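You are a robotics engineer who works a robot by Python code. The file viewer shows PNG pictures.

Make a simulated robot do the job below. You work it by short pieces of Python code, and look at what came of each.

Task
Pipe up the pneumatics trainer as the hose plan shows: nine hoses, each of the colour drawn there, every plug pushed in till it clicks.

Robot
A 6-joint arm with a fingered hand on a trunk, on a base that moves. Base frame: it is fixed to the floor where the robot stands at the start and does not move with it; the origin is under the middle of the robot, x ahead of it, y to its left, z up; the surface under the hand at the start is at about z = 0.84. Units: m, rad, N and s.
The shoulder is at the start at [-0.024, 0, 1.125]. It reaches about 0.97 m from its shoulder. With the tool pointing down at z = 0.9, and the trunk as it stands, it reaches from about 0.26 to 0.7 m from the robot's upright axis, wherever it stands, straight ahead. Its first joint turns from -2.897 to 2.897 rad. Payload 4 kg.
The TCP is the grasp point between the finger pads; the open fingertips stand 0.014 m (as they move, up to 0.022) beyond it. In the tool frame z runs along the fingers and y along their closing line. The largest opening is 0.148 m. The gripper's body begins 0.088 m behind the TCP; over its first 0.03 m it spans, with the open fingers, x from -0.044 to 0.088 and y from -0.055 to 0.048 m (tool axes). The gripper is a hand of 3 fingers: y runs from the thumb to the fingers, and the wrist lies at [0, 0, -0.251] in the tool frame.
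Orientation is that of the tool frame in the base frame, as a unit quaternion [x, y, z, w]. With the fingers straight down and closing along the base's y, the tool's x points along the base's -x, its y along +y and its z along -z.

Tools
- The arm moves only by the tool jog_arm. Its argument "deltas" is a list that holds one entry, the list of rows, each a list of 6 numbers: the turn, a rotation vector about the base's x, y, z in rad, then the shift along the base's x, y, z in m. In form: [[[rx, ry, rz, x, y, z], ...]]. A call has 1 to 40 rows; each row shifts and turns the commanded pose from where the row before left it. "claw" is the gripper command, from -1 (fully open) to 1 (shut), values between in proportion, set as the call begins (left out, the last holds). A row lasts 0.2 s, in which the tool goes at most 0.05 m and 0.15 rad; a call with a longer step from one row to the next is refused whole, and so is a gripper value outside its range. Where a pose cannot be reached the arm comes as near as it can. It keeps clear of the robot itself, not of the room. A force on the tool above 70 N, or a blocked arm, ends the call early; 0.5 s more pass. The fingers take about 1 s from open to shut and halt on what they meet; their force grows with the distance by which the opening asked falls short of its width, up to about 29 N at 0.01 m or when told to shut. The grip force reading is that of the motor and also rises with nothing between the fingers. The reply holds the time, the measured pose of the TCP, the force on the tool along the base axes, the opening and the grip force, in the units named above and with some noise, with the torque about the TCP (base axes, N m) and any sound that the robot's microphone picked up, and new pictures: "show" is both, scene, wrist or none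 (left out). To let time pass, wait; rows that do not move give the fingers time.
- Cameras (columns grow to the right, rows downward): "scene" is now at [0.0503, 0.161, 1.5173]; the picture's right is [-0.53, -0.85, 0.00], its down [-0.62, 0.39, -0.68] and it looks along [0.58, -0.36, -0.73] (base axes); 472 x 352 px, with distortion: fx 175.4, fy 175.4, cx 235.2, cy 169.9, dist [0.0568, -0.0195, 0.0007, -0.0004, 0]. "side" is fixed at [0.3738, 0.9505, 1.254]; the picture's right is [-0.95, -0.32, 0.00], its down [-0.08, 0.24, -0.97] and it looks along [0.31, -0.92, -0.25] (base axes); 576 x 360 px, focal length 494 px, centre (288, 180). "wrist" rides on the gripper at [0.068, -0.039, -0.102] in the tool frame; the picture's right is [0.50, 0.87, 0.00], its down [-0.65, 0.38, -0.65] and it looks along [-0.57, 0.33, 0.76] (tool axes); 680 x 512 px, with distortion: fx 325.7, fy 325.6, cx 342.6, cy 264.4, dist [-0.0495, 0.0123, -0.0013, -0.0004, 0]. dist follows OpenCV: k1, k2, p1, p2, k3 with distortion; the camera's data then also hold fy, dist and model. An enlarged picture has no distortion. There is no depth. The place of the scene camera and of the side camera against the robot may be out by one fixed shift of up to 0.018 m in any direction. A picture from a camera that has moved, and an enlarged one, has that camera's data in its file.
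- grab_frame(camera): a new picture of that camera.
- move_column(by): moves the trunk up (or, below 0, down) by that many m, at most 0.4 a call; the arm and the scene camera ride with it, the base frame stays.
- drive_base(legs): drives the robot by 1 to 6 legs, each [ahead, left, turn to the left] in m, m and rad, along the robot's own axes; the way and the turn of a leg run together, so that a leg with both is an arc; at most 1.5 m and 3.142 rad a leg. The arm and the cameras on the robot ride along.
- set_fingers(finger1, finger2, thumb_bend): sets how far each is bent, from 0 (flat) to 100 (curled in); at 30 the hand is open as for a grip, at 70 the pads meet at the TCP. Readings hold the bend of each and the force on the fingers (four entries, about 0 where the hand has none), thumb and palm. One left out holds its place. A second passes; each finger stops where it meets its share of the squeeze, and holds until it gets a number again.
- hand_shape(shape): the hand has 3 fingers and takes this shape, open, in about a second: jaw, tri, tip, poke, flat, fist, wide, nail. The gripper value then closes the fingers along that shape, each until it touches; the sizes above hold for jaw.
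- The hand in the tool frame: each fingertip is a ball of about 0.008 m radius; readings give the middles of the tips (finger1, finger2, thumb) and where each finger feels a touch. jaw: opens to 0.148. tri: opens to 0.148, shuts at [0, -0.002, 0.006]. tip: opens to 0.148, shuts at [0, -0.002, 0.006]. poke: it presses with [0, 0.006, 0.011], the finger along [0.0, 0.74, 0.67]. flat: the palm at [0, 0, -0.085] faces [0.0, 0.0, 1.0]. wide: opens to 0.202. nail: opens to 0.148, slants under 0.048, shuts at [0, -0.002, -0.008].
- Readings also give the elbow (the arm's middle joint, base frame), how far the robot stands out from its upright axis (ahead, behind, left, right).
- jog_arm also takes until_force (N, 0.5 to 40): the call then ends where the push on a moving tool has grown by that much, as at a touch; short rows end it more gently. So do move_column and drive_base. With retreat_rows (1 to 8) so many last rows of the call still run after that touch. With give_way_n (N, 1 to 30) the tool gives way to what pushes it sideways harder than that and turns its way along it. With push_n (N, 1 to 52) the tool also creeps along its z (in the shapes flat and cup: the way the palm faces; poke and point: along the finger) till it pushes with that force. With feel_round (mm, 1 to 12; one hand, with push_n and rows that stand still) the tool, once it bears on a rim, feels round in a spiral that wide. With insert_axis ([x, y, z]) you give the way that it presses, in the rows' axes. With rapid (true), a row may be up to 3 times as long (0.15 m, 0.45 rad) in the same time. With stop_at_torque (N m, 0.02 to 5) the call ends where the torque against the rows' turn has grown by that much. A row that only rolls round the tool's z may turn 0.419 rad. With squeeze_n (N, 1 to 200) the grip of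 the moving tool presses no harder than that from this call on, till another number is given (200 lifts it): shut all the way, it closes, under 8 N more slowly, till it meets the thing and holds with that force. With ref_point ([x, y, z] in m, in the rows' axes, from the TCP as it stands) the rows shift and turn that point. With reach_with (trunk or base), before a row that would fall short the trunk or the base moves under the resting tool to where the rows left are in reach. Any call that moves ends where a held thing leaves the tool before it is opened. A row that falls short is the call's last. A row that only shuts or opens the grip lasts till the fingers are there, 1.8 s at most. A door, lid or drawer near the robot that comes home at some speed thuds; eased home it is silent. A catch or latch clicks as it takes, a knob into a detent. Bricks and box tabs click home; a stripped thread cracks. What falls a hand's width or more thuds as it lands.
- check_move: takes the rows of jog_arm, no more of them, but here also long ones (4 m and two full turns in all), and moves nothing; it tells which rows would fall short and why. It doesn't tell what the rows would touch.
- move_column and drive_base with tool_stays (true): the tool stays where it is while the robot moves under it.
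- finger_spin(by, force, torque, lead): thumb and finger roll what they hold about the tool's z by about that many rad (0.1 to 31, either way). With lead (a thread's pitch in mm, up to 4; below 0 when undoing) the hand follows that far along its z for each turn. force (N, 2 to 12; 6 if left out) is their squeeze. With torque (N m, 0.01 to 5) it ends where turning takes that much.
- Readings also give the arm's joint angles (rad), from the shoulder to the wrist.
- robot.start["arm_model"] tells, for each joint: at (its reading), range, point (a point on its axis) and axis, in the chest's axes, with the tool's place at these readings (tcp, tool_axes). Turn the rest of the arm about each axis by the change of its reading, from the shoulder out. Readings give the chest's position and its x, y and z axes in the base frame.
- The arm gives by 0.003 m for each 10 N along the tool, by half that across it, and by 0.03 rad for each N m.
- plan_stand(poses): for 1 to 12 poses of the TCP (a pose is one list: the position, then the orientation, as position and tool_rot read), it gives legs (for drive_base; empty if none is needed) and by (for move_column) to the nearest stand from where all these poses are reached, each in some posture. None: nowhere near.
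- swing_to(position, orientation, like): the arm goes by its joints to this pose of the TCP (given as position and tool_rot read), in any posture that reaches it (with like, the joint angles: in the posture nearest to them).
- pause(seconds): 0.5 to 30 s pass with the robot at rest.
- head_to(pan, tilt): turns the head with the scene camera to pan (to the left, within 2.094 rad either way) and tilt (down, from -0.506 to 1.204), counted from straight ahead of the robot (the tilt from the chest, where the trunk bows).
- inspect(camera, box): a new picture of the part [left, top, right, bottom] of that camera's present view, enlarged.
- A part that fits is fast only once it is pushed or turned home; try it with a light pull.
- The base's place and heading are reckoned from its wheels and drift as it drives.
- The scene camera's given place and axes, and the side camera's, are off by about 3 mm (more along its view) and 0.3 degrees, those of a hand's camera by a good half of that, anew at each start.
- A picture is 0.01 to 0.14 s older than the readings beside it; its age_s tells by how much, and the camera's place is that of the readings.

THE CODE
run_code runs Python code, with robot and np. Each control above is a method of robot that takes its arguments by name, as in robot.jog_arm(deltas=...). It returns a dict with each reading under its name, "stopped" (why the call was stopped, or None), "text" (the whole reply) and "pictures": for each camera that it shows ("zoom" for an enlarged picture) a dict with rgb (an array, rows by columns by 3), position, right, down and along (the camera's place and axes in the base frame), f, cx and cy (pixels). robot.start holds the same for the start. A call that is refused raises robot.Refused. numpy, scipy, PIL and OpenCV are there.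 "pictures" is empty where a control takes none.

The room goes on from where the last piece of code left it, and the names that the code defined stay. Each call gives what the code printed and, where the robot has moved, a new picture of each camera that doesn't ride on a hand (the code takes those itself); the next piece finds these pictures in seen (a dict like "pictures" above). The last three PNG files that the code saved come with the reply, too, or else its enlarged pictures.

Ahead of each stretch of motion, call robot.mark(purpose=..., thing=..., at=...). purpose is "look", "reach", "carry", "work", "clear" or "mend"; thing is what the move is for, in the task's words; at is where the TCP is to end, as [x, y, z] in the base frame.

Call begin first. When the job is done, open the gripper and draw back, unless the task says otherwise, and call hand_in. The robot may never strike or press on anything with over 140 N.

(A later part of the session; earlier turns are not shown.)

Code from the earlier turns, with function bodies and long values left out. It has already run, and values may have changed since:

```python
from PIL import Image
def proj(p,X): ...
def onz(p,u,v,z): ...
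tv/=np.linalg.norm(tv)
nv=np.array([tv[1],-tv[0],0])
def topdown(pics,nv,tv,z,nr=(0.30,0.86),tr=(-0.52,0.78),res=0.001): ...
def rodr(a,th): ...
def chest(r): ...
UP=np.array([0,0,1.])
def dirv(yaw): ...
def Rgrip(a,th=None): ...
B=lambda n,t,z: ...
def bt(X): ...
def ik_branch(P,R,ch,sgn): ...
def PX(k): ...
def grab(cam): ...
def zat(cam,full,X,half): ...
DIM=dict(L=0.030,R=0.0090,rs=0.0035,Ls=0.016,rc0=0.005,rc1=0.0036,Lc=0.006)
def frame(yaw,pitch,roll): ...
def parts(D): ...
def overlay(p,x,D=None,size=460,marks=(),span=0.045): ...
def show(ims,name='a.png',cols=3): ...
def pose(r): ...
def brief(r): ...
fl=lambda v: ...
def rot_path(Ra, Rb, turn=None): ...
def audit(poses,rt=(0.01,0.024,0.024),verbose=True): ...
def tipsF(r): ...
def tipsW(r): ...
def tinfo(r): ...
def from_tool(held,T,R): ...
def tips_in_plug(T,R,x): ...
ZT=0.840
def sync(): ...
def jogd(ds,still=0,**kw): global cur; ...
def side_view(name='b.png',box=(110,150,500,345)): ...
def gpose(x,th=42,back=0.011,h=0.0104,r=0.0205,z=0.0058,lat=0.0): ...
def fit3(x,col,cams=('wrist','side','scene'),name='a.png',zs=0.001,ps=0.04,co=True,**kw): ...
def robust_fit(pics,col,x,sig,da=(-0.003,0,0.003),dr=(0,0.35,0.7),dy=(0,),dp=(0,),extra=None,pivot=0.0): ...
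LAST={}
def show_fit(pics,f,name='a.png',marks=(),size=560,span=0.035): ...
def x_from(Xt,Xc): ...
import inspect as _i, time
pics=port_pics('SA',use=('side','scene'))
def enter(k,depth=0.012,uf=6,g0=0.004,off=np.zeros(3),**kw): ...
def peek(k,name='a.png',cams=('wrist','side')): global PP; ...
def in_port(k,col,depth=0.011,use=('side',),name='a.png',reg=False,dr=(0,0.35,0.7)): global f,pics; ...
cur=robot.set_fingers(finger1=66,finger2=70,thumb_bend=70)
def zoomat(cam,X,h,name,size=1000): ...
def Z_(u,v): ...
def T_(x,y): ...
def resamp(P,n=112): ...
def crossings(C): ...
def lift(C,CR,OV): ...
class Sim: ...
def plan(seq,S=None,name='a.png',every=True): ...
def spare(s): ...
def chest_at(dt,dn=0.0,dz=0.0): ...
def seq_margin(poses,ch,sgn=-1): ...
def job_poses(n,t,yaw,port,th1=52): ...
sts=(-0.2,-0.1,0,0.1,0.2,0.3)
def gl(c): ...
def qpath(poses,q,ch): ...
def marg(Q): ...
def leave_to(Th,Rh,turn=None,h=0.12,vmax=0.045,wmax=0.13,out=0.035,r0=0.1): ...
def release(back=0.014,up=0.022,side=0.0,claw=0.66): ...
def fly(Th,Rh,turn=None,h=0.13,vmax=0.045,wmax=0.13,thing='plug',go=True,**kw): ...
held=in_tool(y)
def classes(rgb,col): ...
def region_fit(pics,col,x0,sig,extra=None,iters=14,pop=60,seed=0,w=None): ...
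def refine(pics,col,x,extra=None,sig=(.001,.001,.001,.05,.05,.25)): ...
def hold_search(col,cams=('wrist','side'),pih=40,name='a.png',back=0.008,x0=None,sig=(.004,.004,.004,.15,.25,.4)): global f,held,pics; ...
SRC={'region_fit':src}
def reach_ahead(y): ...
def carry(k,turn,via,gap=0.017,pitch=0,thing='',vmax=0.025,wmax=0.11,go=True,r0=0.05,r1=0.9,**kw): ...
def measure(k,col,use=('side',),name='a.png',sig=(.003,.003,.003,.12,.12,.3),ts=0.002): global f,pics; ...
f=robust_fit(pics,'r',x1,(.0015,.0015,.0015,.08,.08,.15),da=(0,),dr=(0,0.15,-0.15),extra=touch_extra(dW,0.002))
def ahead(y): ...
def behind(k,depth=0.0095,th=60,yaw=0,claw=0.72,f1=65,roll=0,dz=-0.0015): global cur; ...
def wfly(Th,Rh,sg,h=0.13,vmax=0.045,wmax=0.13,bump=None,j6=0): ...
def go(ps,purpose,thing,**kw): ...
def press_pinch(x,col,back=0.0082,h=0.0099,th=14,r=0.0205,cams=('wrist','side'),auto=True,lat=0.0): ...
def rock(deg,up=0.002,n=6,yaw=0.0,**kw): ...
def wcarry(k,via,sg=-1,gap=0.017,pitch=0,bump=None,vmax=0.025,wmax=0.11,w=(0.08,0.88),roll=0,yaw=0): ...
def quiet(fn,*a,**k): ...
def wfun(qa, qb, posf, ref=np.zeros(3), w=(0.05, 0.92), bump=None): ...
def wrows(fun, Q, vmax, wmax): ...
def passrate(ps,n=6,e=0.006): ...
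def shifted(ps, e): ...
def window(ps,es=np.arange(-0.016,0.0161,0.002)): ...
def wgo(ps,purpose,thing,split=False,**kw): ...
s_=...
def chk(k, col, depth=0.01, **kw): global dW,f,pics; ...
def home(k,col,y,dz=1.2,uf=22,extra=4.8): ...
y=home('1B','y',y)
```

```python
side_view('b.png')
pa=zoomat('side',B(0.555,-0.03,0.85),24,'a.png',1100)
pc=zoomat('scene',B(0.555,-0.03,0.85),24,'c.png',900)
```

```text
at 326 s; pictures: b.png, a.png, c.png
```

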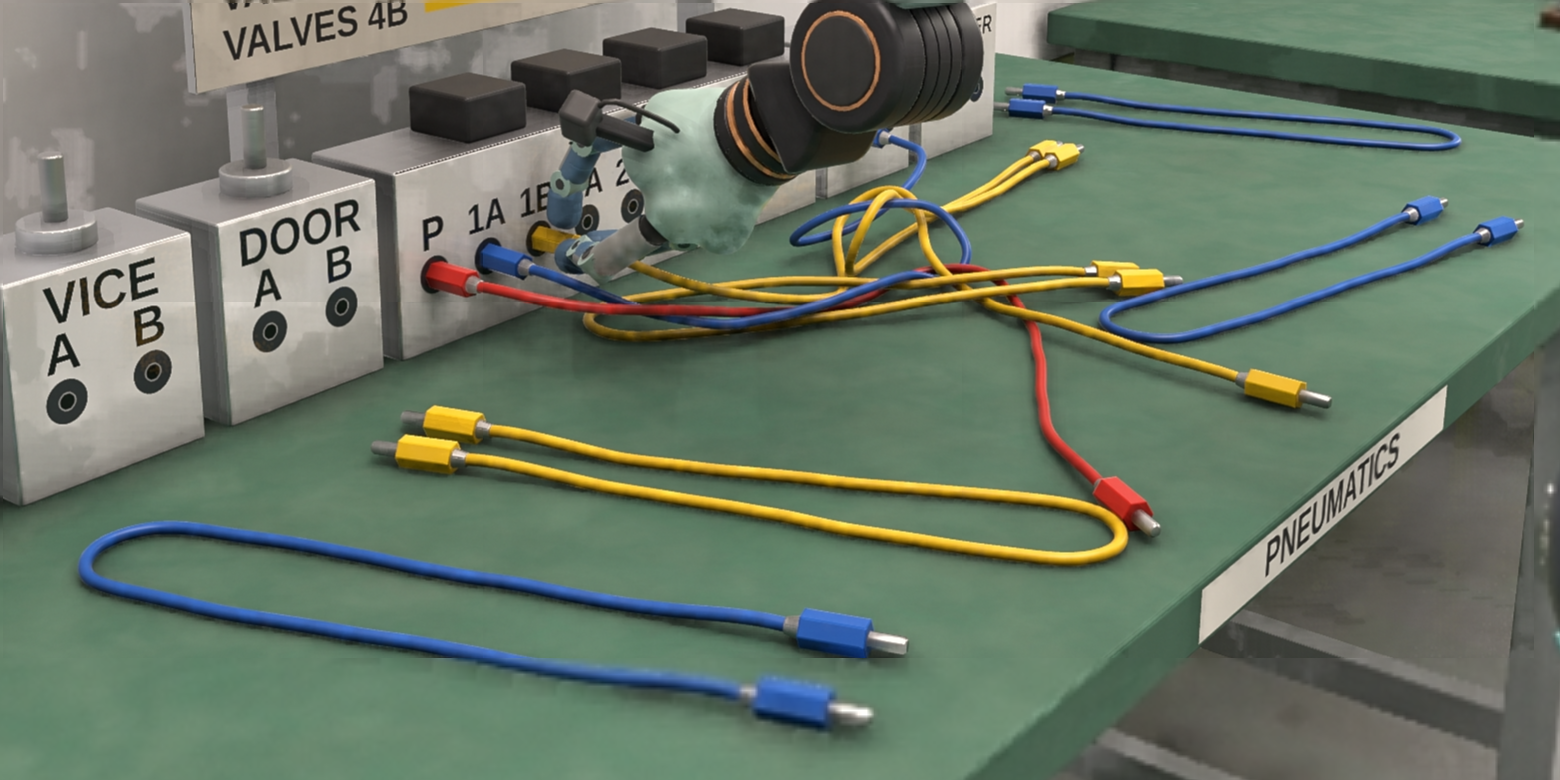

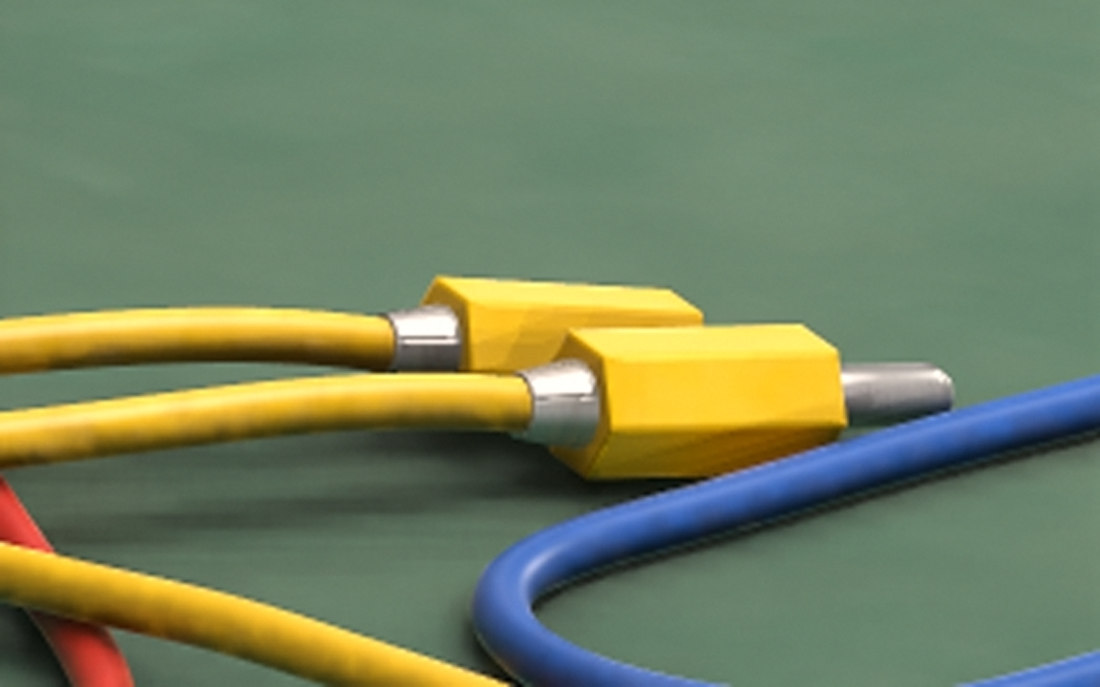

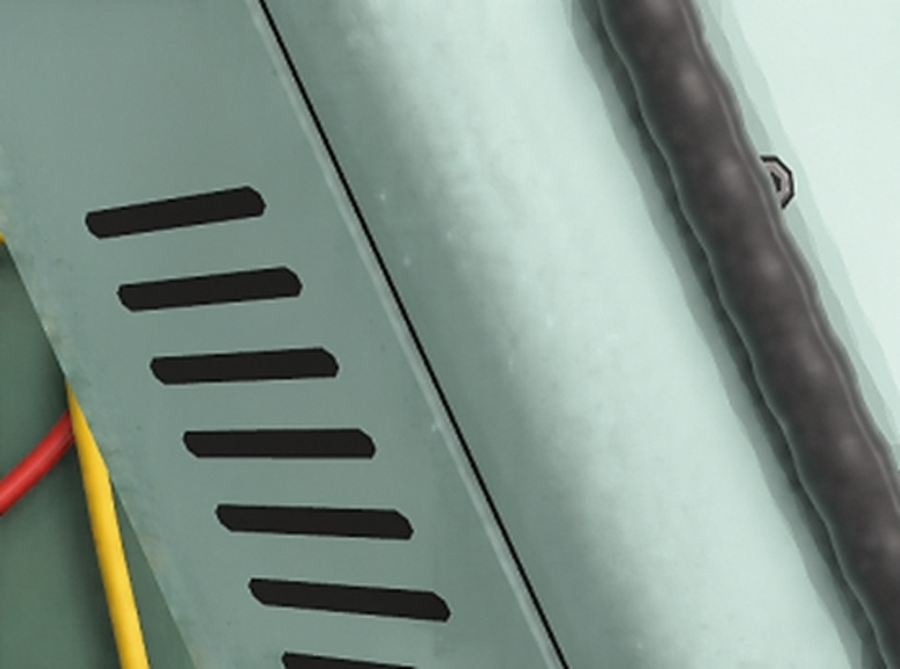

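```python
sA=pa['rgb'].shape[1]/1100
def P3(p,u,v,h,s): return onz(p,u*s,v*s,ZT+h)
xn=x_from(P3(pa,950,390,0.007,sA),P3(pa,530,403,0.007,sA)); print(bt(xn[:3]),np.degrees(xn[3]))
xn=fit3(xn,'y',cams=('side',),zs=0.0003,ps=0.01,co=False,dr=(0,),dy=(-0.1,0,0.1))
cf=P3(pa,392,340,0.007,sA); print(bt(cf))
xf=np.r_[cf+0.02*dirv(xn[3]),xn[3],0,0]
for th in (14,20):
    T1,R1=gpose(xf,th=th,back=0.01,h=0.011); print(th,ik_branch(T1,R1,chest(cur),-1).round(2),ik_branch(T1,R1,chest(cur),1).round(2))
```

```text
[ 0.5429 -0.0349  0.847 ] -135.8102706913984
plug [ 0.5424 -0.034   0.847 ] [-137.4   -0.6    1.9] [91] 0.34
[ 0.5774 -0.0315  0.847 ]
14 [ 0.57  0.58  1.95  2.93 -0.65  0.28] [ 0.57  0.58  1.95 -0.21  0.65 -2.86]
20 [ 0.52  0.62  1.9   2.84 -0.75  0.39] [ 0.52  0.62  1.9  -0.3   0.75 -2.75]
at 326 s; pictures: a.png
```

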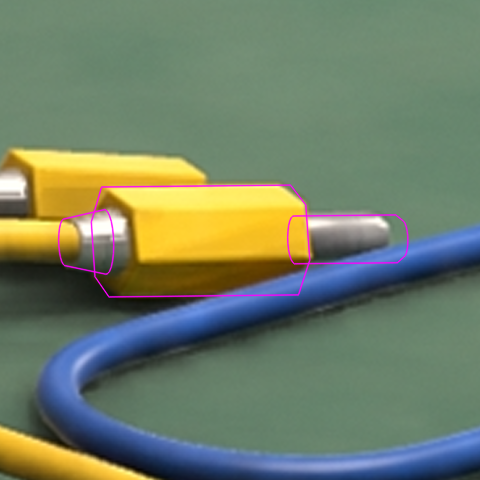

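```python
def chest2(dt,dz,bow):
    ch=chest(cur); return (ch[0]+dt*tv+dz*UP,rodr(np.array([0,1.,0]),bow))
print(robot.start['text'][:1500])
jobs={'Y3f':(.555,-.04,-125,'2B'),'Y3n':(.538,-.037,-125,'VB'),'Y2r':(.407,.075,-181,'SB'),'RR':(.397,.25,150,'AIR'),'Y4a':(.68,-.23,-110,'3B'),'Y4b':(.69,-.23,-110,'GB'),'Y1r':(.715,.385,15,'4B'),'Y1l':(.695,.416,21,'DB'),'B3f':(.46,-.29,-98,'4A'),'B3n':(.405,-.28,-98,'DA'),'B4l':(.82,-.375,18,'3A')}
for dz,bow in((0,0.131),(0.1,0.131),(0.1,0.05),(0.2,0.0)):
    print(dz,bow,sts)
    for k,j in jobs.items():
        ps=job_poses(*j); print('  ',k.ljust(5),' '.join('%5.2f/%.2f'%(seq_margin(ps,chest2(s-0.10,dz,bow))[0::2]) for s in sts))
```

```text
clock: 0.0
position: [0.3151, -0.2818, 1.1851]
tool_rot: [0.001, 1.0, 0.0, 0.0]
wrist_force: [-0.1, -0.6, -0.4]
moment: [0.02, 0.0, 0.0]
finger_gap: 0.1479
gripper_force: 0.0
shape: jaw
bend: [30.0, 30.0, 30.0]
finger forces: [0.0, 0.0, 0.0, 0.1, 0.0, 0.0]
fingertips: [[0.0705, 0.0411, 0.006], [-0.0703, 0.0407, 0.0054], [-0.0001, -0.082, 0.0066]]
joint angles: [0.761, 0.061, 0.0, 1.676, 0.094, 1.309, -2.353]
elbow: [0.0708, -0.0401, 1.4862]
trunk travel left (down, up): [-0.275, 0.042]
robot x, y, heading: [0.0011, -0.0026, -0.001]
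stands out: [0.398, 0.278, 0.36, 0.372]
chest position: [-0.0545, -0.0001, 1.129]
chest axes: [[0.9912, 0.0, -0.1322], [0.0, 1.0, 0.0], [0.1322, 0.0, 0.9912]]
head pan, tilt: [-0.56, 0.817]
0 0.131 (-0.2, -0.1, 0, 0.1, 0.2, 0.3)
   Y3f   -0.09/0.71 -0.05/0.66 -0.01/0.60  0.01/0.57 -0.00/0.58 -0.04/0.63
   Y3n   -9.00/0.00 -9.00/0.00  0.01/0.57  0.03/0.53  0.01/0.54 -0.03/0.59
   Y2r   -0.71/0.59 -0.60/0.50 -0.46/0.44 -0.38/0.43 -0.29/0.45 -0.22/0.52
   RR    -9.00/0.00 -9.00/0.00 -9.00/0.00  0.14/0.39  0.06/0.39 -0.04/0.42
   Y4a   -0.02/0.72 -0.02/0.75 -0.04/0.72 -0.07/0.66 -0.12/0.57 -0.16/0.45
   Y4b   -0.02/0.70 -0.02/0.64 -0.04/0.56 -0.08/0.46 -0.12/0.34 -8.00/0.00
   Y1r   -8.00/0.00 -0.07/0.43 -0.08/0.29 -0.12/0.16 -0.24/0.06 -0.95/0.13
   Y1l   -8.00/0.00 -0.09/0.39 -0.09/0.26 -0.13/0.14  0.37/0.07 -0.87/0.13
   B3f    0.12/0.28  0.17/0.23  0.15/0.24 -0.04/0.28 -0.17/0.32 -0.23/0.36
   B3n   -9.00/0.00 -0.00/0.15  0.05/0.14  0.00/0.19 -0.19/0.24 -0.25/0.27
   B4l   -0.37/0.48 -0.25/0.57 -0.24/0.61 -8.00/0.00 -8.00/0.00 -8.00/0.00
0.1 0.131 (-0.2, -0.1, 0, 0.1, 0.2, 0.3)
   Y3f   -0.05/0.60  0.03/0.49  0.10/0.42  0.13/0.39  0.10/0.42  0.03/0.48
   Y3n   -9.00/0.00 -9.00/0.00  0.14/0.38  0.18/0.36  0.14/0.38  0.05/0.44
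   Y2r   -0.72/0.40 -0.66/0.28 -0.68/0.20 -0.54/0.17 -0.31/0.21 -0.20/0.31
   RR    -9.00/0.00 -9.00/0.00 -9.00/0.00  0.21/0.21  0.13/0.19 -0.01/0.19
   Y4a    0.03/0.65  0.03/0.62  0.01/0.63 -0.04/0.69 -0.10/0.69 -8.00/0.00
   Y4b    0.02/0.67  0.02/0.64 -0.00/0.65 -0.05/0.61 -0.10/0.48 -8.00/0.00
   Y1r   -8.00/0.00 -0.06/0.38 -0.04/0.25 -0.07/0.17  0.39/0.03 -0.83/0.08
   Y1l   -9.00/0.00 -0.08/0.34 -0.06/0.22 -0.08/0.16 -0.23/0.02 -0.70/0.11
   B3f    0.19/0.20  0.25/0.17  0.22/0.12  0.25/0.16 -0.10/0.22 -0.21/0.29
   B3n   -9.00/0.00  0.09/0.27  0.17/0.17  0.14/0.07 -0.08/0.14 -0.23/0.21
   B4l   -0.32/0.41 -0.22/0.56 -8.00/0.00 -8.00/0.00 -8.00/0.00 -8.00/0.00
0.1 0.05 (-0.2, -0.1, 0, 0.1, 0.2, 0.3)
   Y3f   -0.06/0.59  0.05/0.49  0.16/0.42  0.24/0.41  0.23/0.43  0.16/0.50
   Y3n   -9.00/0.00 -9.00/0.00  0.20/0.39  0.29/0.37  0.28/0.39  0.20/0.46
   Y2r   -0.73/0.41 -0.71/0.28 -0.65/0.20 -0.35/0.16 -0.10/0.21  0.02/0.32
   RR    -9.00/0.00 -9.00/0.00 -9.00/0.00  0.21/0.21  0.13/0.17 -0.07/0.16
   Y4a    0.07/0.65  0.10/0.62  0.09/0.63  0.05/0.70 -0.01/0.72 -8.00/0.00
   Y4b    0.06/0.68  0.08/0.65  0.07/0.66  0.04/0.64 -0.02/0.50 -8.00/0.00
   Y1r   -8.00/0.00 -0.10/0.36 -0.08/0.23 -0.10/0.16  0.39/0.03 -0.90/0.07
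   Y1l   -9.00/0.00 -0.12/0.32 -0.10/0.20 -0.12/0.15 -0.24/0.01 -0.75/0.10
   B3f    0.19/0.23  0.25/0.22  0.23/0.18  0.25/0.20  0.13/0.27 -0.06/0.34
   B3n   -9.00/0.00  0.09/0.31  0.17/0.22  0.14/0.14  0.13/0.21 -0.04/0.27
   B4l   -0.36/0.38 -0.26/0.53 -8.00/0.00 -8.00/0.00 -8.00/0.00 -8.00/0.00
0.2 0.0 (-0.2, -0.1, 0, 0.1, 0.2, 0.3)
   Y3f   -0.03/0.48  0.14/0.38  0.30/0.33  0.47/0.32  0.46/0.36  0.34/0.43
   Y3n   -9.00/0.00 -9.00/0.00  0.30/0.29  0.48/0.29  0.56/0.32  0.41/0.39
   Y2r   -0.87/0.30 -1.10/0.17 -1.41/0.07 -0.25/0.01 -0.06/0.10  0.09/0.21
   RR    -9.00/0.00 -9.00/0.00 -9.00/0.00 -9.00/0.00  0.13/0.17 -0.10/0.08
   Y4a    0.14/0.57  0.19/0.55  0.19/0.57  0.13/0.64  0.05/0.80 -8.00/0.00
   Y4b    0.13/0.60  0.17/0.57  0.17/0.60  0.12/0.68  0.04/0.59 -9.00/0.00
   Y1r   -8.00/0.00 -8.00/0.00 -0.09/0.20 -0.07/0.11  0.54/0.09  0.57/0.08
   Y1l   -9.00/0.00 -8.00/0.00 -0.11/0.17 -0.11/0.08  0.61/0.11  0.53/0.06
   B3f    0.35/0.32  0.41/0.32  0.38/0.26  0.41/0.19  0.45/0.26  0.07/0.35
   B3n   -9.00/0.00 -9.00/0.00  0.37/0.36  0.32/0.22  0.30/0.17  0.15/0.25
   B4l   -0.37/0.33 -0.28/0.49 -8.00/0.00 -8.00/0.00 -8.00/0.00 -8.00/0.00
at 326 s; pictures: none, as the robot has not moved
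```

```python
print(cur['trunk travel left (down, up)'])
release()
robot.mark(purpose='clear',thing='plug seated in its port',at=fl(pose(cur)[0]+0.04*UP))
cur=robot.move_column(by=0.04); brief(cur); sync(); print(chest(cur),cur['trunk travel left (down, up)'])
for yw in (-120,-125,-130):
  x_=xf.copy(); x_[3]=np.radians(yw)
  for th in (14,20):
    T1,R1=gpose(x_,th=th,back=0.01,h=0.011); print(yw,th,ik_branch(T1,R1,chest(cur),-1).round(2),ik_branch(T1,R1,chest(cur),1).round(2)[3:])
```

```text
[-0.275, 0.042]
t 326.6 stopped None TCP [0.7575 0.2166 0.9144] F [-0.   0.4  0. ] q [ 0.05  0.61  2.12  0.4  -0.73  0.92]
  bend [63.0, 63.0, 63.0] ff [0.1, 0.0, 0.0, 0.1, 0.0, 0.0] gf 0.0 tips [[0.018, 0.0101, 0.006], [-0.0184, 0.01, 0.0063], [0.0005, -0.0208, 0.0051]]
  >> joints allow a turn about the tool's z of: [2.094, -3.84]
  moved [-11.6  -0.4  23.6]
t 327.7 stopped None TCP [0.7547 0.2169 0.9538] F [0.3 0.9 0.3] q [ 0.05  0.66  2.18  0.37 -0.77  0.95]
  bend [63.0, 63.0, 63.0] ff [0.0, 0.0, 0.1, 0.0, 0.0, 0.0] gf 0.1 tips [[0.018, 0.0101, 0.006], [-0.0184, 0.01, 0.0063], [0.0002, -0.0199, 0.005]]
(array([0.1624, 0.0304, 1.1692]), array([[ 0.9975, -0.0006,  0.0704],
       [ 0.0006,  1.    ,  0.    ],
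       [-0.0704,  0.    ,  0.9975]])) [-0.315, 0.002]
-120 14 [ 0.56  0.69  2.05  2.69 -0.46  0.22] [-0.45  0.46 -2.92]
-120 20 [ 0.5   0.71  2.02  2.57 -0.55  0.38] [-0.57  0.55 -2.76]
-125 14 [ 0.57  0.7   2.04  2.73 -0.48  0.26] [-0.41  0.48 -2.88]
-125 20 [ 0.51  0.72  2.    2.62 -0.58  0.4 ] [-0.52  0.58 -2.74]
-130 14 [ 0.57  0.7   2.02  2.77 -0.51  0.3 ] [-0.37  0.51 -2.84]
-130 20 [ 0.52  0.73  1.97  2.67 -0.61  0.43] [-0.47  0.61 -2.71]
at 328 s; pictures: scene, side
```

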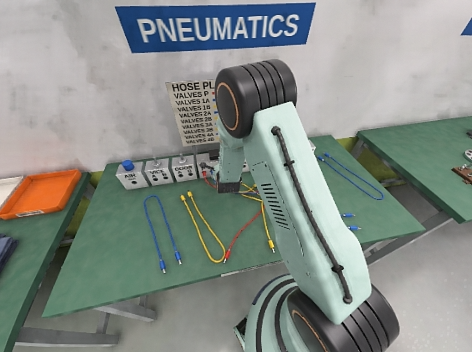

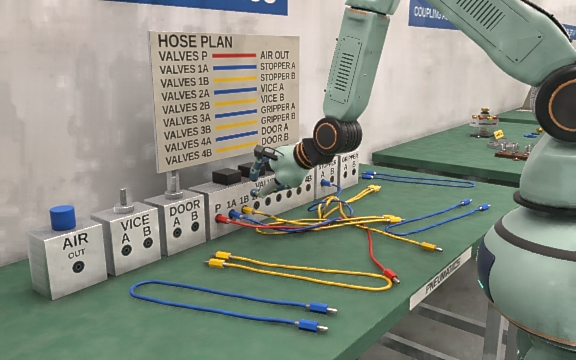

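```python
xf[3]=np.radians(-125); xf[:3]=cf+0.02*dirv(xf[3])
T1,R1=gpose(xf,th=20,back=0.030,h=0.045,lat=0.005)
ps=wfly(T1,R1,-1,h=0.12); wgo(ps,'reach','yellow hose plug')
def wtop(C,name='a.png',h=0.007,half=0.07,cams=('wrist',),res=0.00016):
    # the hand camera's picture laid flat on the bench
    pics_=[]
    for c in cams:
        Wc=grab(c); pics_+=[Wc]+[zat(c,Wc,C+d,100 if c=='wrist' else 30) for d in(0*nv,0.04*nv,-0.04*nv,0.04*tv,-0.04*tv) if c!='wrist' or 5<proj(Wc,C+d)[0][0]<675 and 5<proj(Wc,C+d)[0][1]<507]
    c=bt(C); globals()['TD']=(c[0]+half,c[1]+half,res,h); im=topdown(pics_,nv,tv,ZT+h,nr=(c[0]-half,c[0]+half),tr=(c[1]-half,c[1]+half),res=res); Image.fromarray(im).save(name)
def td(u,v): return B(TD[0]-v*TD[2],TD[1]-u*TD[2],ZT+TD[3])
wtop(xf[:3]-0.01*dirv(xf[3]))
```

```text
q [ 0.05  0.67  2.17  0.37 -0.77  0.95] -> [ 0.49  0.67  1.95  2.7  -0.68  0.34] margin [0.17 4.  ] rows 20 clear [0.066 0.034]
t 332.0 stopped None TCP [ 0.5853 -0.0332  0.894 ] F [-1.2 -0.5  0.1] q [ 0.49  0.66  1.95  2.7  -0.68  0.34]
  bend [63.0, 63.0, 63.0] ff [0.0, 0.0, 0.1, 0.0, 0.0, 0.1] gf 0.1 tips [[0.018, 0.0101, 0.006], [-0.0184, 0.01, 0.0063], [0.0002, -0.0199, 0.005]]
  >> joints allow a turn about the tool's z of: [2.618, -3.316]
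  miss mm [ 2.5 -0.8  0. ] mrad [-1.6 -0.4 -2.2]
at 332 s; pictures: scene, side, a.png
```

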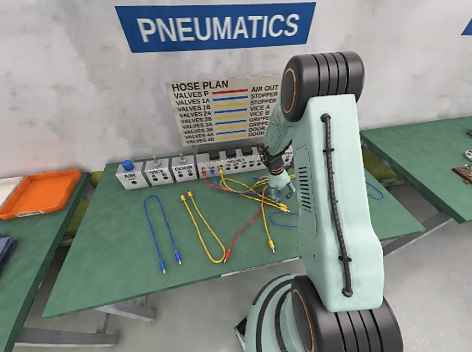

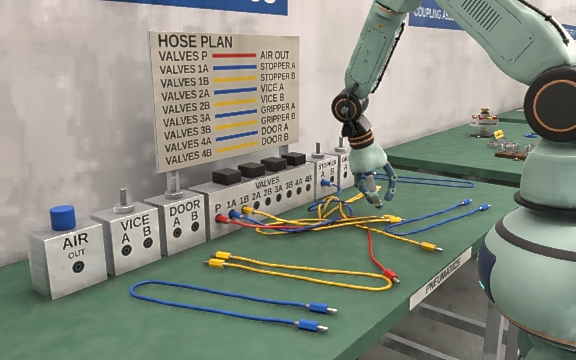

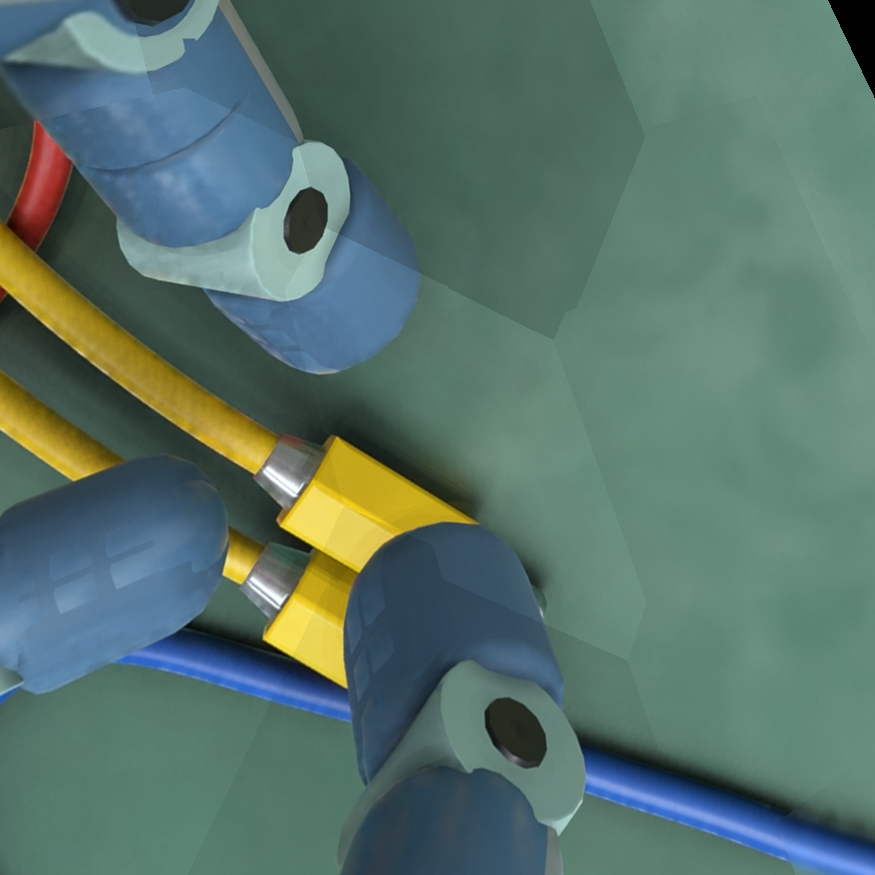

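```python
xf=np.r_[td(267,460)+0.02*dirv(np.radians(-121)),np.radians(-121),0,0]; xn=np.r_[td(240,572)+0.02*dirv(np.radians(-120)),np.radians(-120),0,0]; print(bt(xf[:3]),bt(xn[:3]))
xn=fit3(xn,'y',cams=('wrist','side','scene'),zs=0.0005,ps=0.02,co=False,dr=(0,),da=(0,),name='b.png')
xf=fit3(xf,'y',cams=('wrist','side','scene'),zs=0.001,ps=0.05,co=False,dr=(0,),da=(0,))
Ff=frame(xf[3],0,0); print((Ff.T@(xn[:3]-xf[:3])*1e3).round(1),[(Ff.T@(td(*uv)-xf[:3])*1e3).round(1) for uv in((100,340),(0,240),(80,460),(0,400))])
```

```text
[ 0.5578 -0.0295  0.847 ] [ 0.5401 -0.0254  0.847 ]
plug [ 0.5406 -0.0296  0.8485] [-125.7   -3.9    0.6] [44, 95, 66] 0.39
plug [ 0.5587 -0.0318  0.8493] [-125.3   -6.4    3.2] [75, 72, 76] 0.36
[  8.6 -16.1  -0.7] [array([-54.1,  -3.4,  -2.3]), array([-76.4,   0.5,  -2.3]), array([-45.6, -20.9,  -2.3]), array([-61.6, -20.4,  -2.3])]
at 332 s; pictures: b.png, a.png
```

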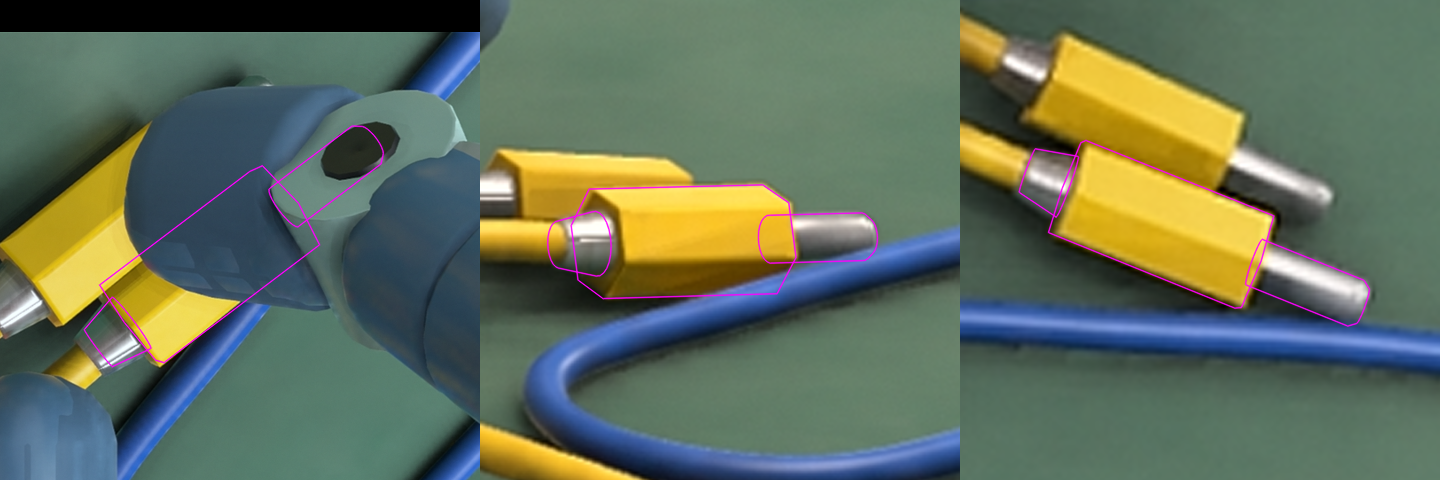

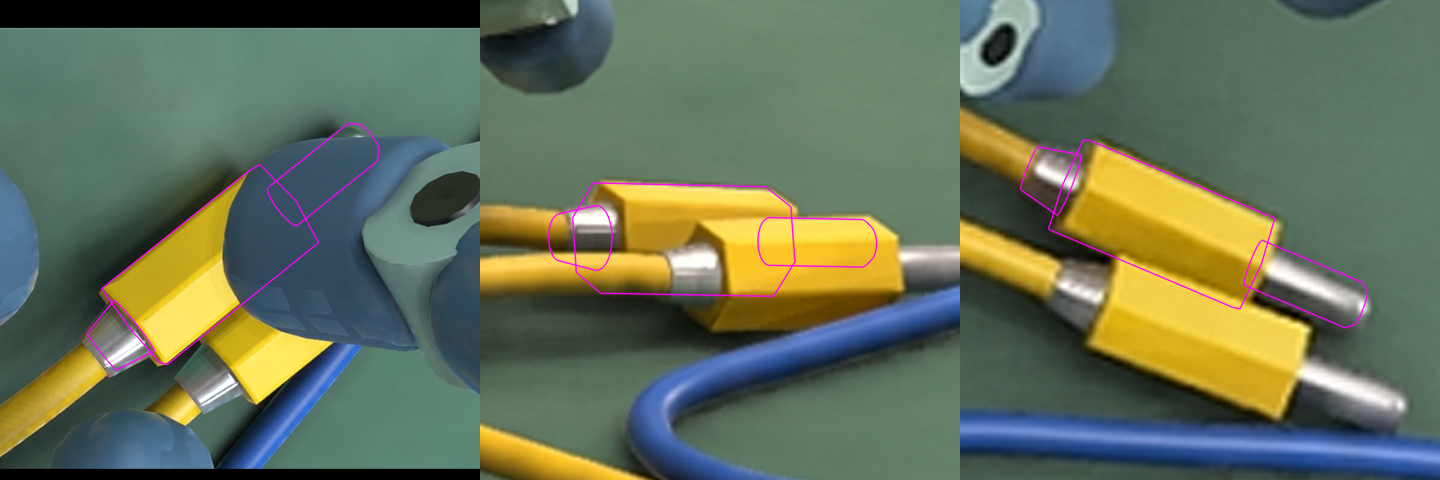

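```python
def finger_path(x,i,pts,th,yaw=0):
    # rows that take fingertip i through points (ahead, left, height in mm) in the frame of plug x
    F=frame(x[3],0,0); R=Rgrip(dirv(x[3]+np.radians(yaw)),np.radians(th)); tip=np.array(cur['fingertips'][i]); O=np.r_[x[:2],ZT]
    return [(O+F@np.array(p)*1e-3-R@tip,R) for p in pts]
ps=finger_path(xf,1,[(-34,-8.5,27),(-34,-8.5,17),(-32,-5.5,14),(-28,0,12.5),(-22,7,11.7),(-14,11,11.5),(-6,13.5,11.5),(1,15,11.5)],30)
Ta,Ra=pose(cur); rp=rot_path(Ra,ps[0][1]); ps=[(Ta+(ps[0][0]-Ta)*0.55,rp(0.55))]+ps; audit(ps)
go(ps,'reach','yellow hose plug, parting it from its twin'); tinfo(cur)
wtop(xf[:3]+0.012*Ff[:,1])
```

```text
audit {'n': 9.0, 'err': 0.0, 'lim': 0.233, 'j5': 0.764, 'dq': 0.114, 'box': 0.119, 'table': 0.0} q_end [ 0.46  0.81  1.85  2.53 -0.79  0.5 ]
t 334.1 stopped None TCP [ 0.5805 -0.0557  0.8618] F [-0.3 -0.6  0.4] q [ 0.46  0.8   1.86  2.53 -0.78  0.5 ]
  bend [63.0, 63.0, 63.0] ff [0.1, 0.1, 0.0, 0.0, 0.0, 0.1] gf 0.0 tips [[0.018, 0.0101, 0.006], [-0.0184, 0.01, 0.0063], [0.0002, -0.0199, 0.005]]
  >> joints allow a turn about the tool's z of: [2.443, -3.491]
  miss mm [-0.9  1.  -0.6] mrad [5.9 1.7 2. ]
at 334 s; pictures: scene, side, a.png
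```

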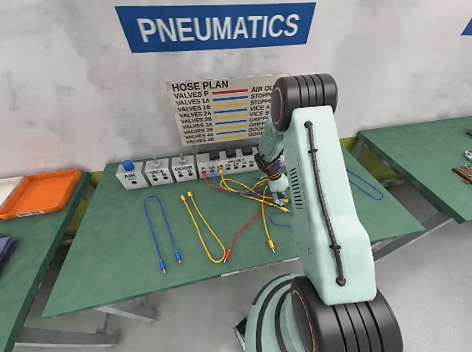

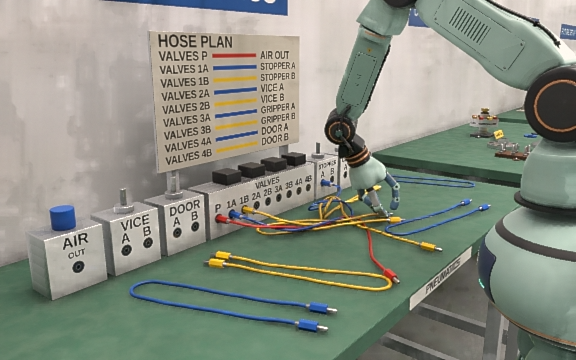

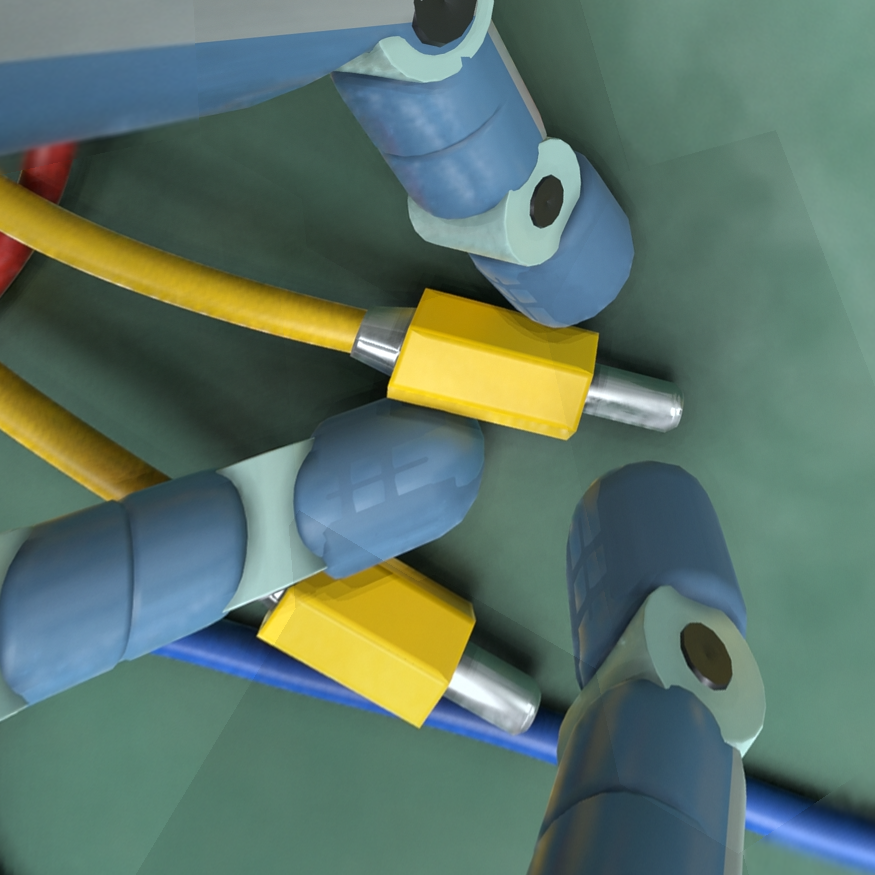

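```python
x=x_from(td(680,402),td(358,330)); 
xp=fit3(x,'y',cams=('wrist','side'),zs=0.001,ps=0.05,co=False,dr=(0,),da=(0,)); print(tips_in_plug(*pose(cur),np.r_[xp[:5],0]).round(1).tolist(),((tipsW(cur)[:,2]-ZT)*1e3).round(1))
xw=fit3(xp.copy(),'y',cams=('wrist',),zs=0.001,ps=0.05,co=False,dr=(0,),da=(0,),name='b.png')
```

```text
plug [ 0.5794 -0.0481  0.8449] [-101.5    5.8   21.7] [116, 27] 0.39
[[26.0, -6.1, 23.1], [-6.3, -11.8, 7.3], [8.1, 20.3, 8.9]] [28.  12.1 13.7]
plug [ 0.5802 -0.0485  0.8464] [-102.1    4.9   18.2] [125] 0.4
at 334 s; pictures: a.png, b.png
```

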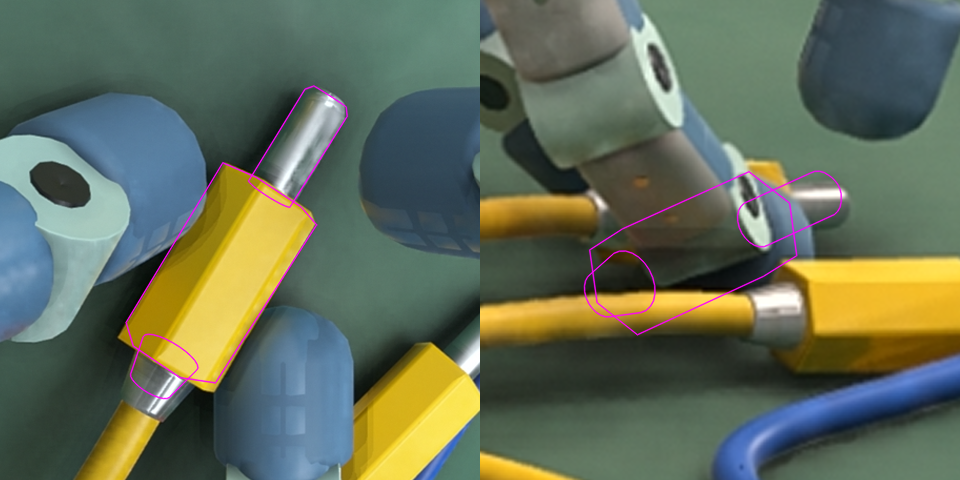

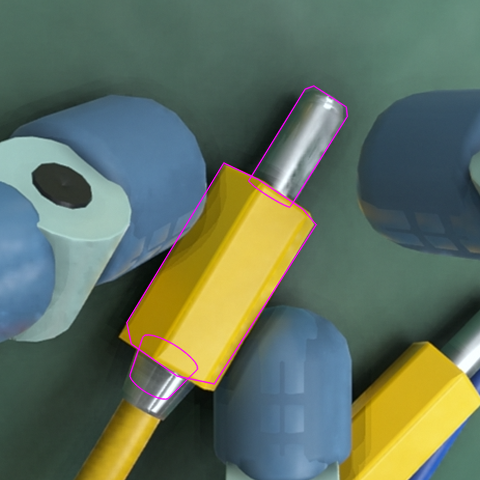

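```python
def on_bench(C,F):
    P_=parts(DIM); lo=min((C+P_[k]@F.T)[:,2].min() for k in ('body','stem')); return np.r_[(lo-ZT)/0.0005]
def lying(x,col,cams=('wrist','side'),name='a.png',sig=(.003,.003,.002,.08,.1,.4),region=True):
    global f,pics
    sync(); a=dirv(x[3]); pics=[zat(c,grab(c),np.array([x[:3]-0.03*a,x[:3]+0.04*a]) if c=='wrist' else x[:3],{'scene':36,'side':45,'wrist':60}[c]) for c in cams]
    if region: x,_=region_fit(pics,col,x,np.array(sig),extra=on_bench,iters=10,pop=50)
    f=robust_fit(pics,col,x,(.002,.002,.002,.06,.08,.3),da=(0,),dr=(0,),dp=(0,-0.08),extra=on_bench); show_fit(pics,f,name,size=480)
    print(tips_in_plug(*pose(cur),np.r_[f['x'][:5],0]).round(1).tolist(),((tipsW(cur)[:,2]-ZT)*1e3).round(1)); return f['x'].copy()
x=xp.copy(); x[2]=ZT+0.009; x[4]=-0.12; x[5]=0
xp=lying(x,'y',cams=('wrist',))
show([overlay(p,xp,size=480,span=0.035) for p in (pics[0],zat('side',grab('side'),xp[:3],45))],'a.png')
```

```text
plug [ 0.5823 -0.0489  0.8502] [-109.6   -8.8   12.3] [146] 0.29
[[26.8, -5.3, 17.8], [-4.4, -15.5, 1.9], [5.4, 18.3, 3.5]] [28.  12.1 13.7]
at 334 s; pictures: a.png
```

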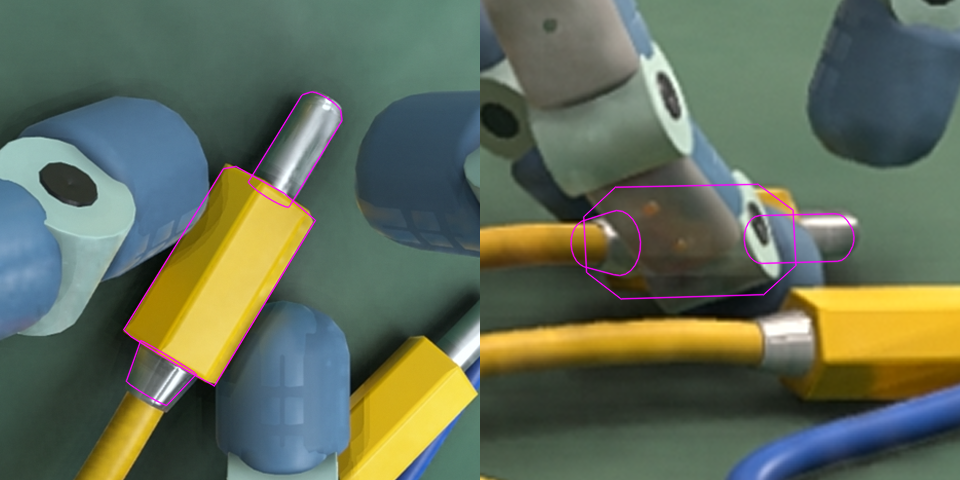

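```python
Tg,Rg=gpose(xp,th=41,back=0.0105,h=0.0107); Ta,Ra=pose(cur); rp=rot_path(Ra,Rg)
ps=[(Ta+(Tg-Ta)*s+0.001*UP*(s<1),rp(s)) for s in (0.25,0.55,0.85,1)]
go(ps,'reach','yellow hose plug'); tinfo(cur)
xp=lying(xp,'y',cams=('wrist',),region=False)
```

```text
t 335.3 stopped None TCP [ 0.5849 -0.0453  0.8613] F [0.2 0.4 0.6] q [ 0.33  0.85  1.89  2.25 -0.87  0.63]
  bend [63.0, 63.0, 63.0] ff [0.2, 0.1, 0.1, 0.0, 0.0, 0.0] gf 0.0 tips [[0.018, 0.0101, 0.006], [-0.0184, 0.01, 0.0063], [0.0002, -0.0199, 0.005]]
  >> joints allow a turn about the tool's z of: [2.269, -3.665]
  miss mm [ 0.4 -2.6 -0.5] mrad [-6.   2.8 -0.5]
plug [ 0.581  -0.0475  0.8496] [-113.5  -12.    -2.7] [134] 0.3
[[14.5, 3.2, 21.1], [-7.7, -16.5, -0.1], [-10.1, 18.6, 1.7]] [30.7  9.6 11.3]
at 336 s; pictures: scene, side, a.png
```

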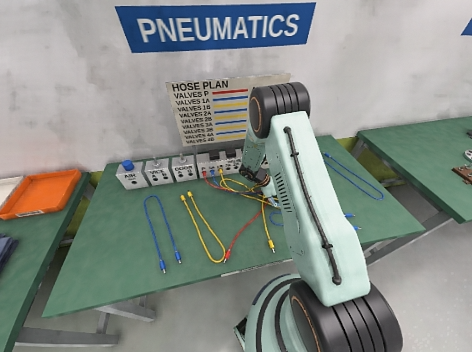

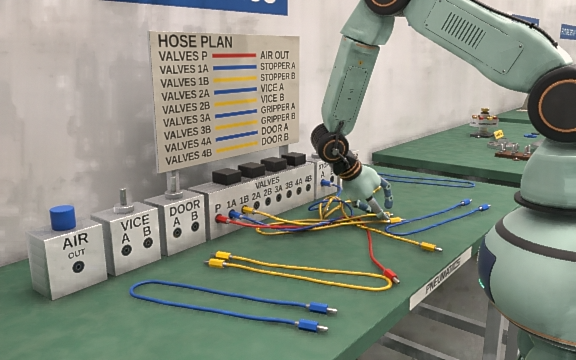

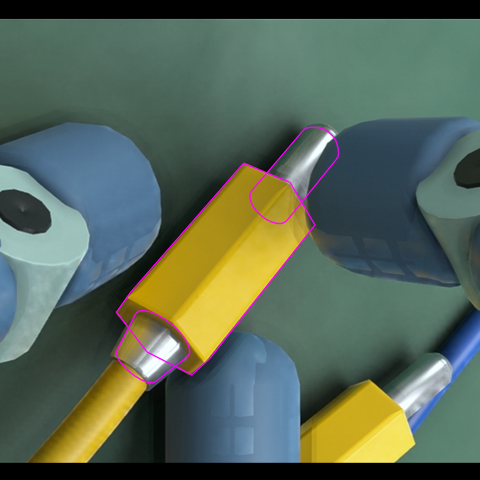

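```python
ab=bt(dirv(xp[3]))
jogd([tuple(-0.7*ab+[0,0,-0.6]),tuple(-0.7*ab+[0,0,-0.6])],still=2,claw=0.9,squeeze_n=4); print(tipsF(cur).round(1).tolist())
y=hold_search('y',cams=('wrist',),x0=xp,sig=(.002,.002,.002,.08,.1,.3)); ahead(y)
```

```text
t 336.9 stopped None TCP [ 0.5843 -0.044   0.8606] F [ 0.3 -0.1  1.7] q [ 0.32  0.86  1.89  2.25 -0.87  0.63]
  bend [69.0, 66.0, 66.0] ff [0.9, 3.1, 0.0, 0.1, 3.5, 0.0] gf 2.7 tips [[0.0102, 0.0051, 0.0043], [-0.0131, 0.009, 0.0063], [-0.0003, -0.0149, 0.0061]]
  >> mean force: [0.1, -0.01, 1.15]
  >> touch: [[0.0065, 0.007, 0.013], [-0.0077, 0.005, 0.005], [-0.0038, -0.0102, 0.0067]]
  >> joints allow a turn about the tool's z of: [2.269, -3.665]
  touch f1 [ 9.1 -2.8 13. ] h 16.9
  touch f2 [-4.2 -8.2  5. ] h 14.1
  touch th [-8.4  6.9  6.7] h 10.0
  moved [ 0.5  0.3 -0.6]
[[11.4, 0.7, 4.3], [-6.8, -14.3, 6.3], [-7.7, 12.8, 6.1]]
region [ 0.5815 -0.0489  0.8504] [-109.    -9.3   -8. ] 243
plug [ 0.5819 -0.0489  0.8508] [-109.9   -9.1  -12.2] [89] 0.36
held c [-2.  -1.  11.8] pitch-in-hand 39.5 yaw -0.2
   f1 touch in plug [ 8.  -1.8  7.8] tip [ 2.7  1.7 15. ]
   f2 touch in plug [-6.6 -7.2  2.6] tip [ -7.3 -13.4  -0.2]
   th touch in plug [-8.   7.9 -1.7] tip [-8.1 13.7 -0.9]
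room for the stem mm [np.float64(14.4), np.float64(15.0), np.float64(27.7), np.float64(42.4), np.float64(28.5), np.float64(43.3)]
at 337 s; pictures: scene, side, a.png
```

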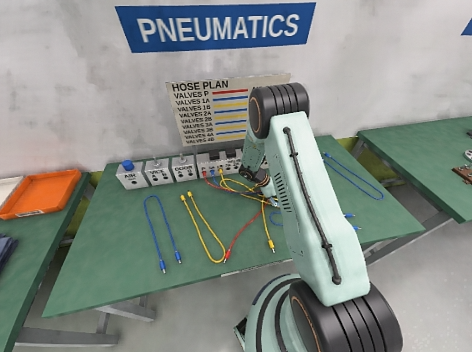

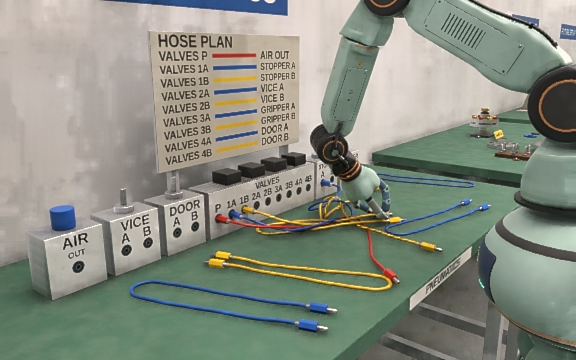

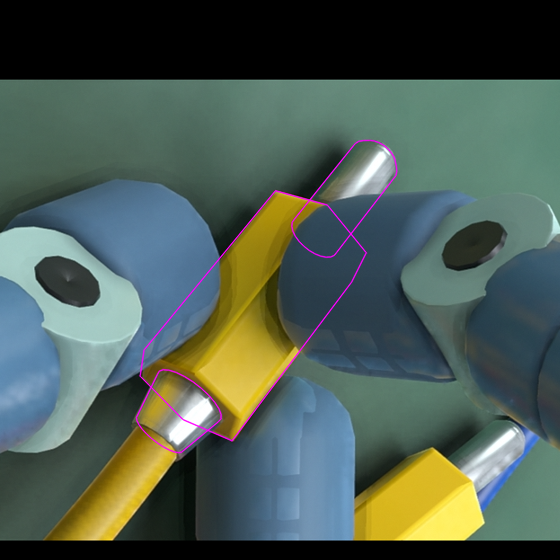

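```python
robot.mark(purpose='carry',thing='yellow hose plug to VALVES 2B',at=fl(pose(cur)[0]+0.012*UP))
jogd([(0,0,1),(0,0,3),(0,1,8)],squeeze_n=9); print(tipsF(cur).round(1).tolist())
ff=cur['finger forces']
if ff[1]>2.5 and ff[4]>2.5:
    if carry('2B',110,[(0.575,-0.035,0.93),(0.60,0.06,0.98),(0.69,0.13,0.95)],thing='yellow hose plug to VALVES 2B',vmax=0.02): measure('2B','y'); ahead(from_tool(held,*pose(cur)))
side_view('b.png')
```

```text
t 338.0 stopped None TCP [ 0.5849 -0.042   0.8723] F [-0.3 -0.4 -0.3] q [ 0.32  0.83  1.9   2.26 -0.88  0.61]
  bend [71.0, 67.0, 67.0] ff [3.2, 7.2, 0.0, 0.0, 6.9, 0.0] gf 8.4 tips [[0.0072, 0.0037, 0.0033], [-0.0113, 0.0087, 0.0049], [0.0004, -0.0135, 0.0062]]
  >> touch: [[0.004, 0.0041, 0.0115], [-0.008, 0.0034, 0.0054], [-0.0032, -0.0087, 0.0057]]
  >> joints allow a turn about the tool's z of: [2.269, -3.491]
  touch f1 [ 5.5 -1.6 11.5] h 27.3
  touch f2 [-5.2 -6.9  5.4] h 24.8
  touch th [-7.1  5.9  5.7] h 23.3
  moved [ 0.3  1.6 11.8]
[[8.1, 0.4, 3.3], [-5.4, -13.2, 4.9], [-6.4, 11.9, 6.2]]
audit {'n': 22.0, 'err': 0.0, 'lim': 0.28, 'j5': 0.713, 'dq': 0.176, 'box': 0.032, 'table': 0.019} q_end [ 0.26  0.77  2.16  0.09 -0.74  1.05]
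t 343.3 stopped None TCP [0.7503 0.1335 0.8939] F [-0.4 -2.2 -0.6] q [ 0.26  0.76  2.17  0.1  -0.74  1.05]
  bend [73.0, 67.0, 67.0] ff [0.9, 9.6, 0.0, 0.1, 9.4, 0.0] gf 9.1 tips [[0.0038, 0.0013, 0.0017], [-0.0109, 0.0089, 0.0045], [0.0001, -0.0135, 0.0059]]
  >> touch: [[-0.0023, 0.0, 0.0048], [-0.008, 0.0039, 0.0049], [-0.0025, -0.0084, 0.0042]]
  >> joints allow a turn about the tool's z of: [1.92, -4.014]
  miss mm [-1.3 -1.3 -0.1] mrad [-4.6  6.3 -2.9]
  touch f1 [-2.  -1.2  4.8] h 49.9
  touch f2 [-5.  -7.4  4.9] h 47.6
  touch th [-6.4  6.   4.2] h 46.9
[[3.9, 0.8, 1.7], [-5.0, -13.2, 4.5], [-6.7, 11.7, 5.9]]
  wrist reg [ 0.8  0.1 -1.5] [('2A', np.float64(11.11), 72), ('2B', np.float64(11.07), 72)]
   side reg [-0.   0.  -0.2] 3
region [0.7562 0.1335 0.8881] [  9.1 -11.7 -39.7] 9
plug [0.7535 0.1352 0.8868] [  7.5 -10.1 -33. ] [50, 14] 0.48
  TIP vs port mm [-23.6   5.3  -3.4]
held c [-3.1  1.9  6. ] pitch-in-hand 29.7 yaw 7.4
   f1 touch in plug [-0.9 -3.3 -0.4] tip [-0.4 -5.5  6.2]
   f2 touch in plug [-3.1 -6.8 -5.9] tip [ -4.2 -11.6  -8.9]
   th touch in plug [-2.6  4.8  0.9] tip [-0.6 10.   3.1]
room for the stem mm [np.float64(17.8), np.float64(20.0), np.float64(24.6), np.float64(40.7), np.float64(20.4), np.float64(33.8)]
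at 343 s; pictures: scene, side, a.png, b.png
```

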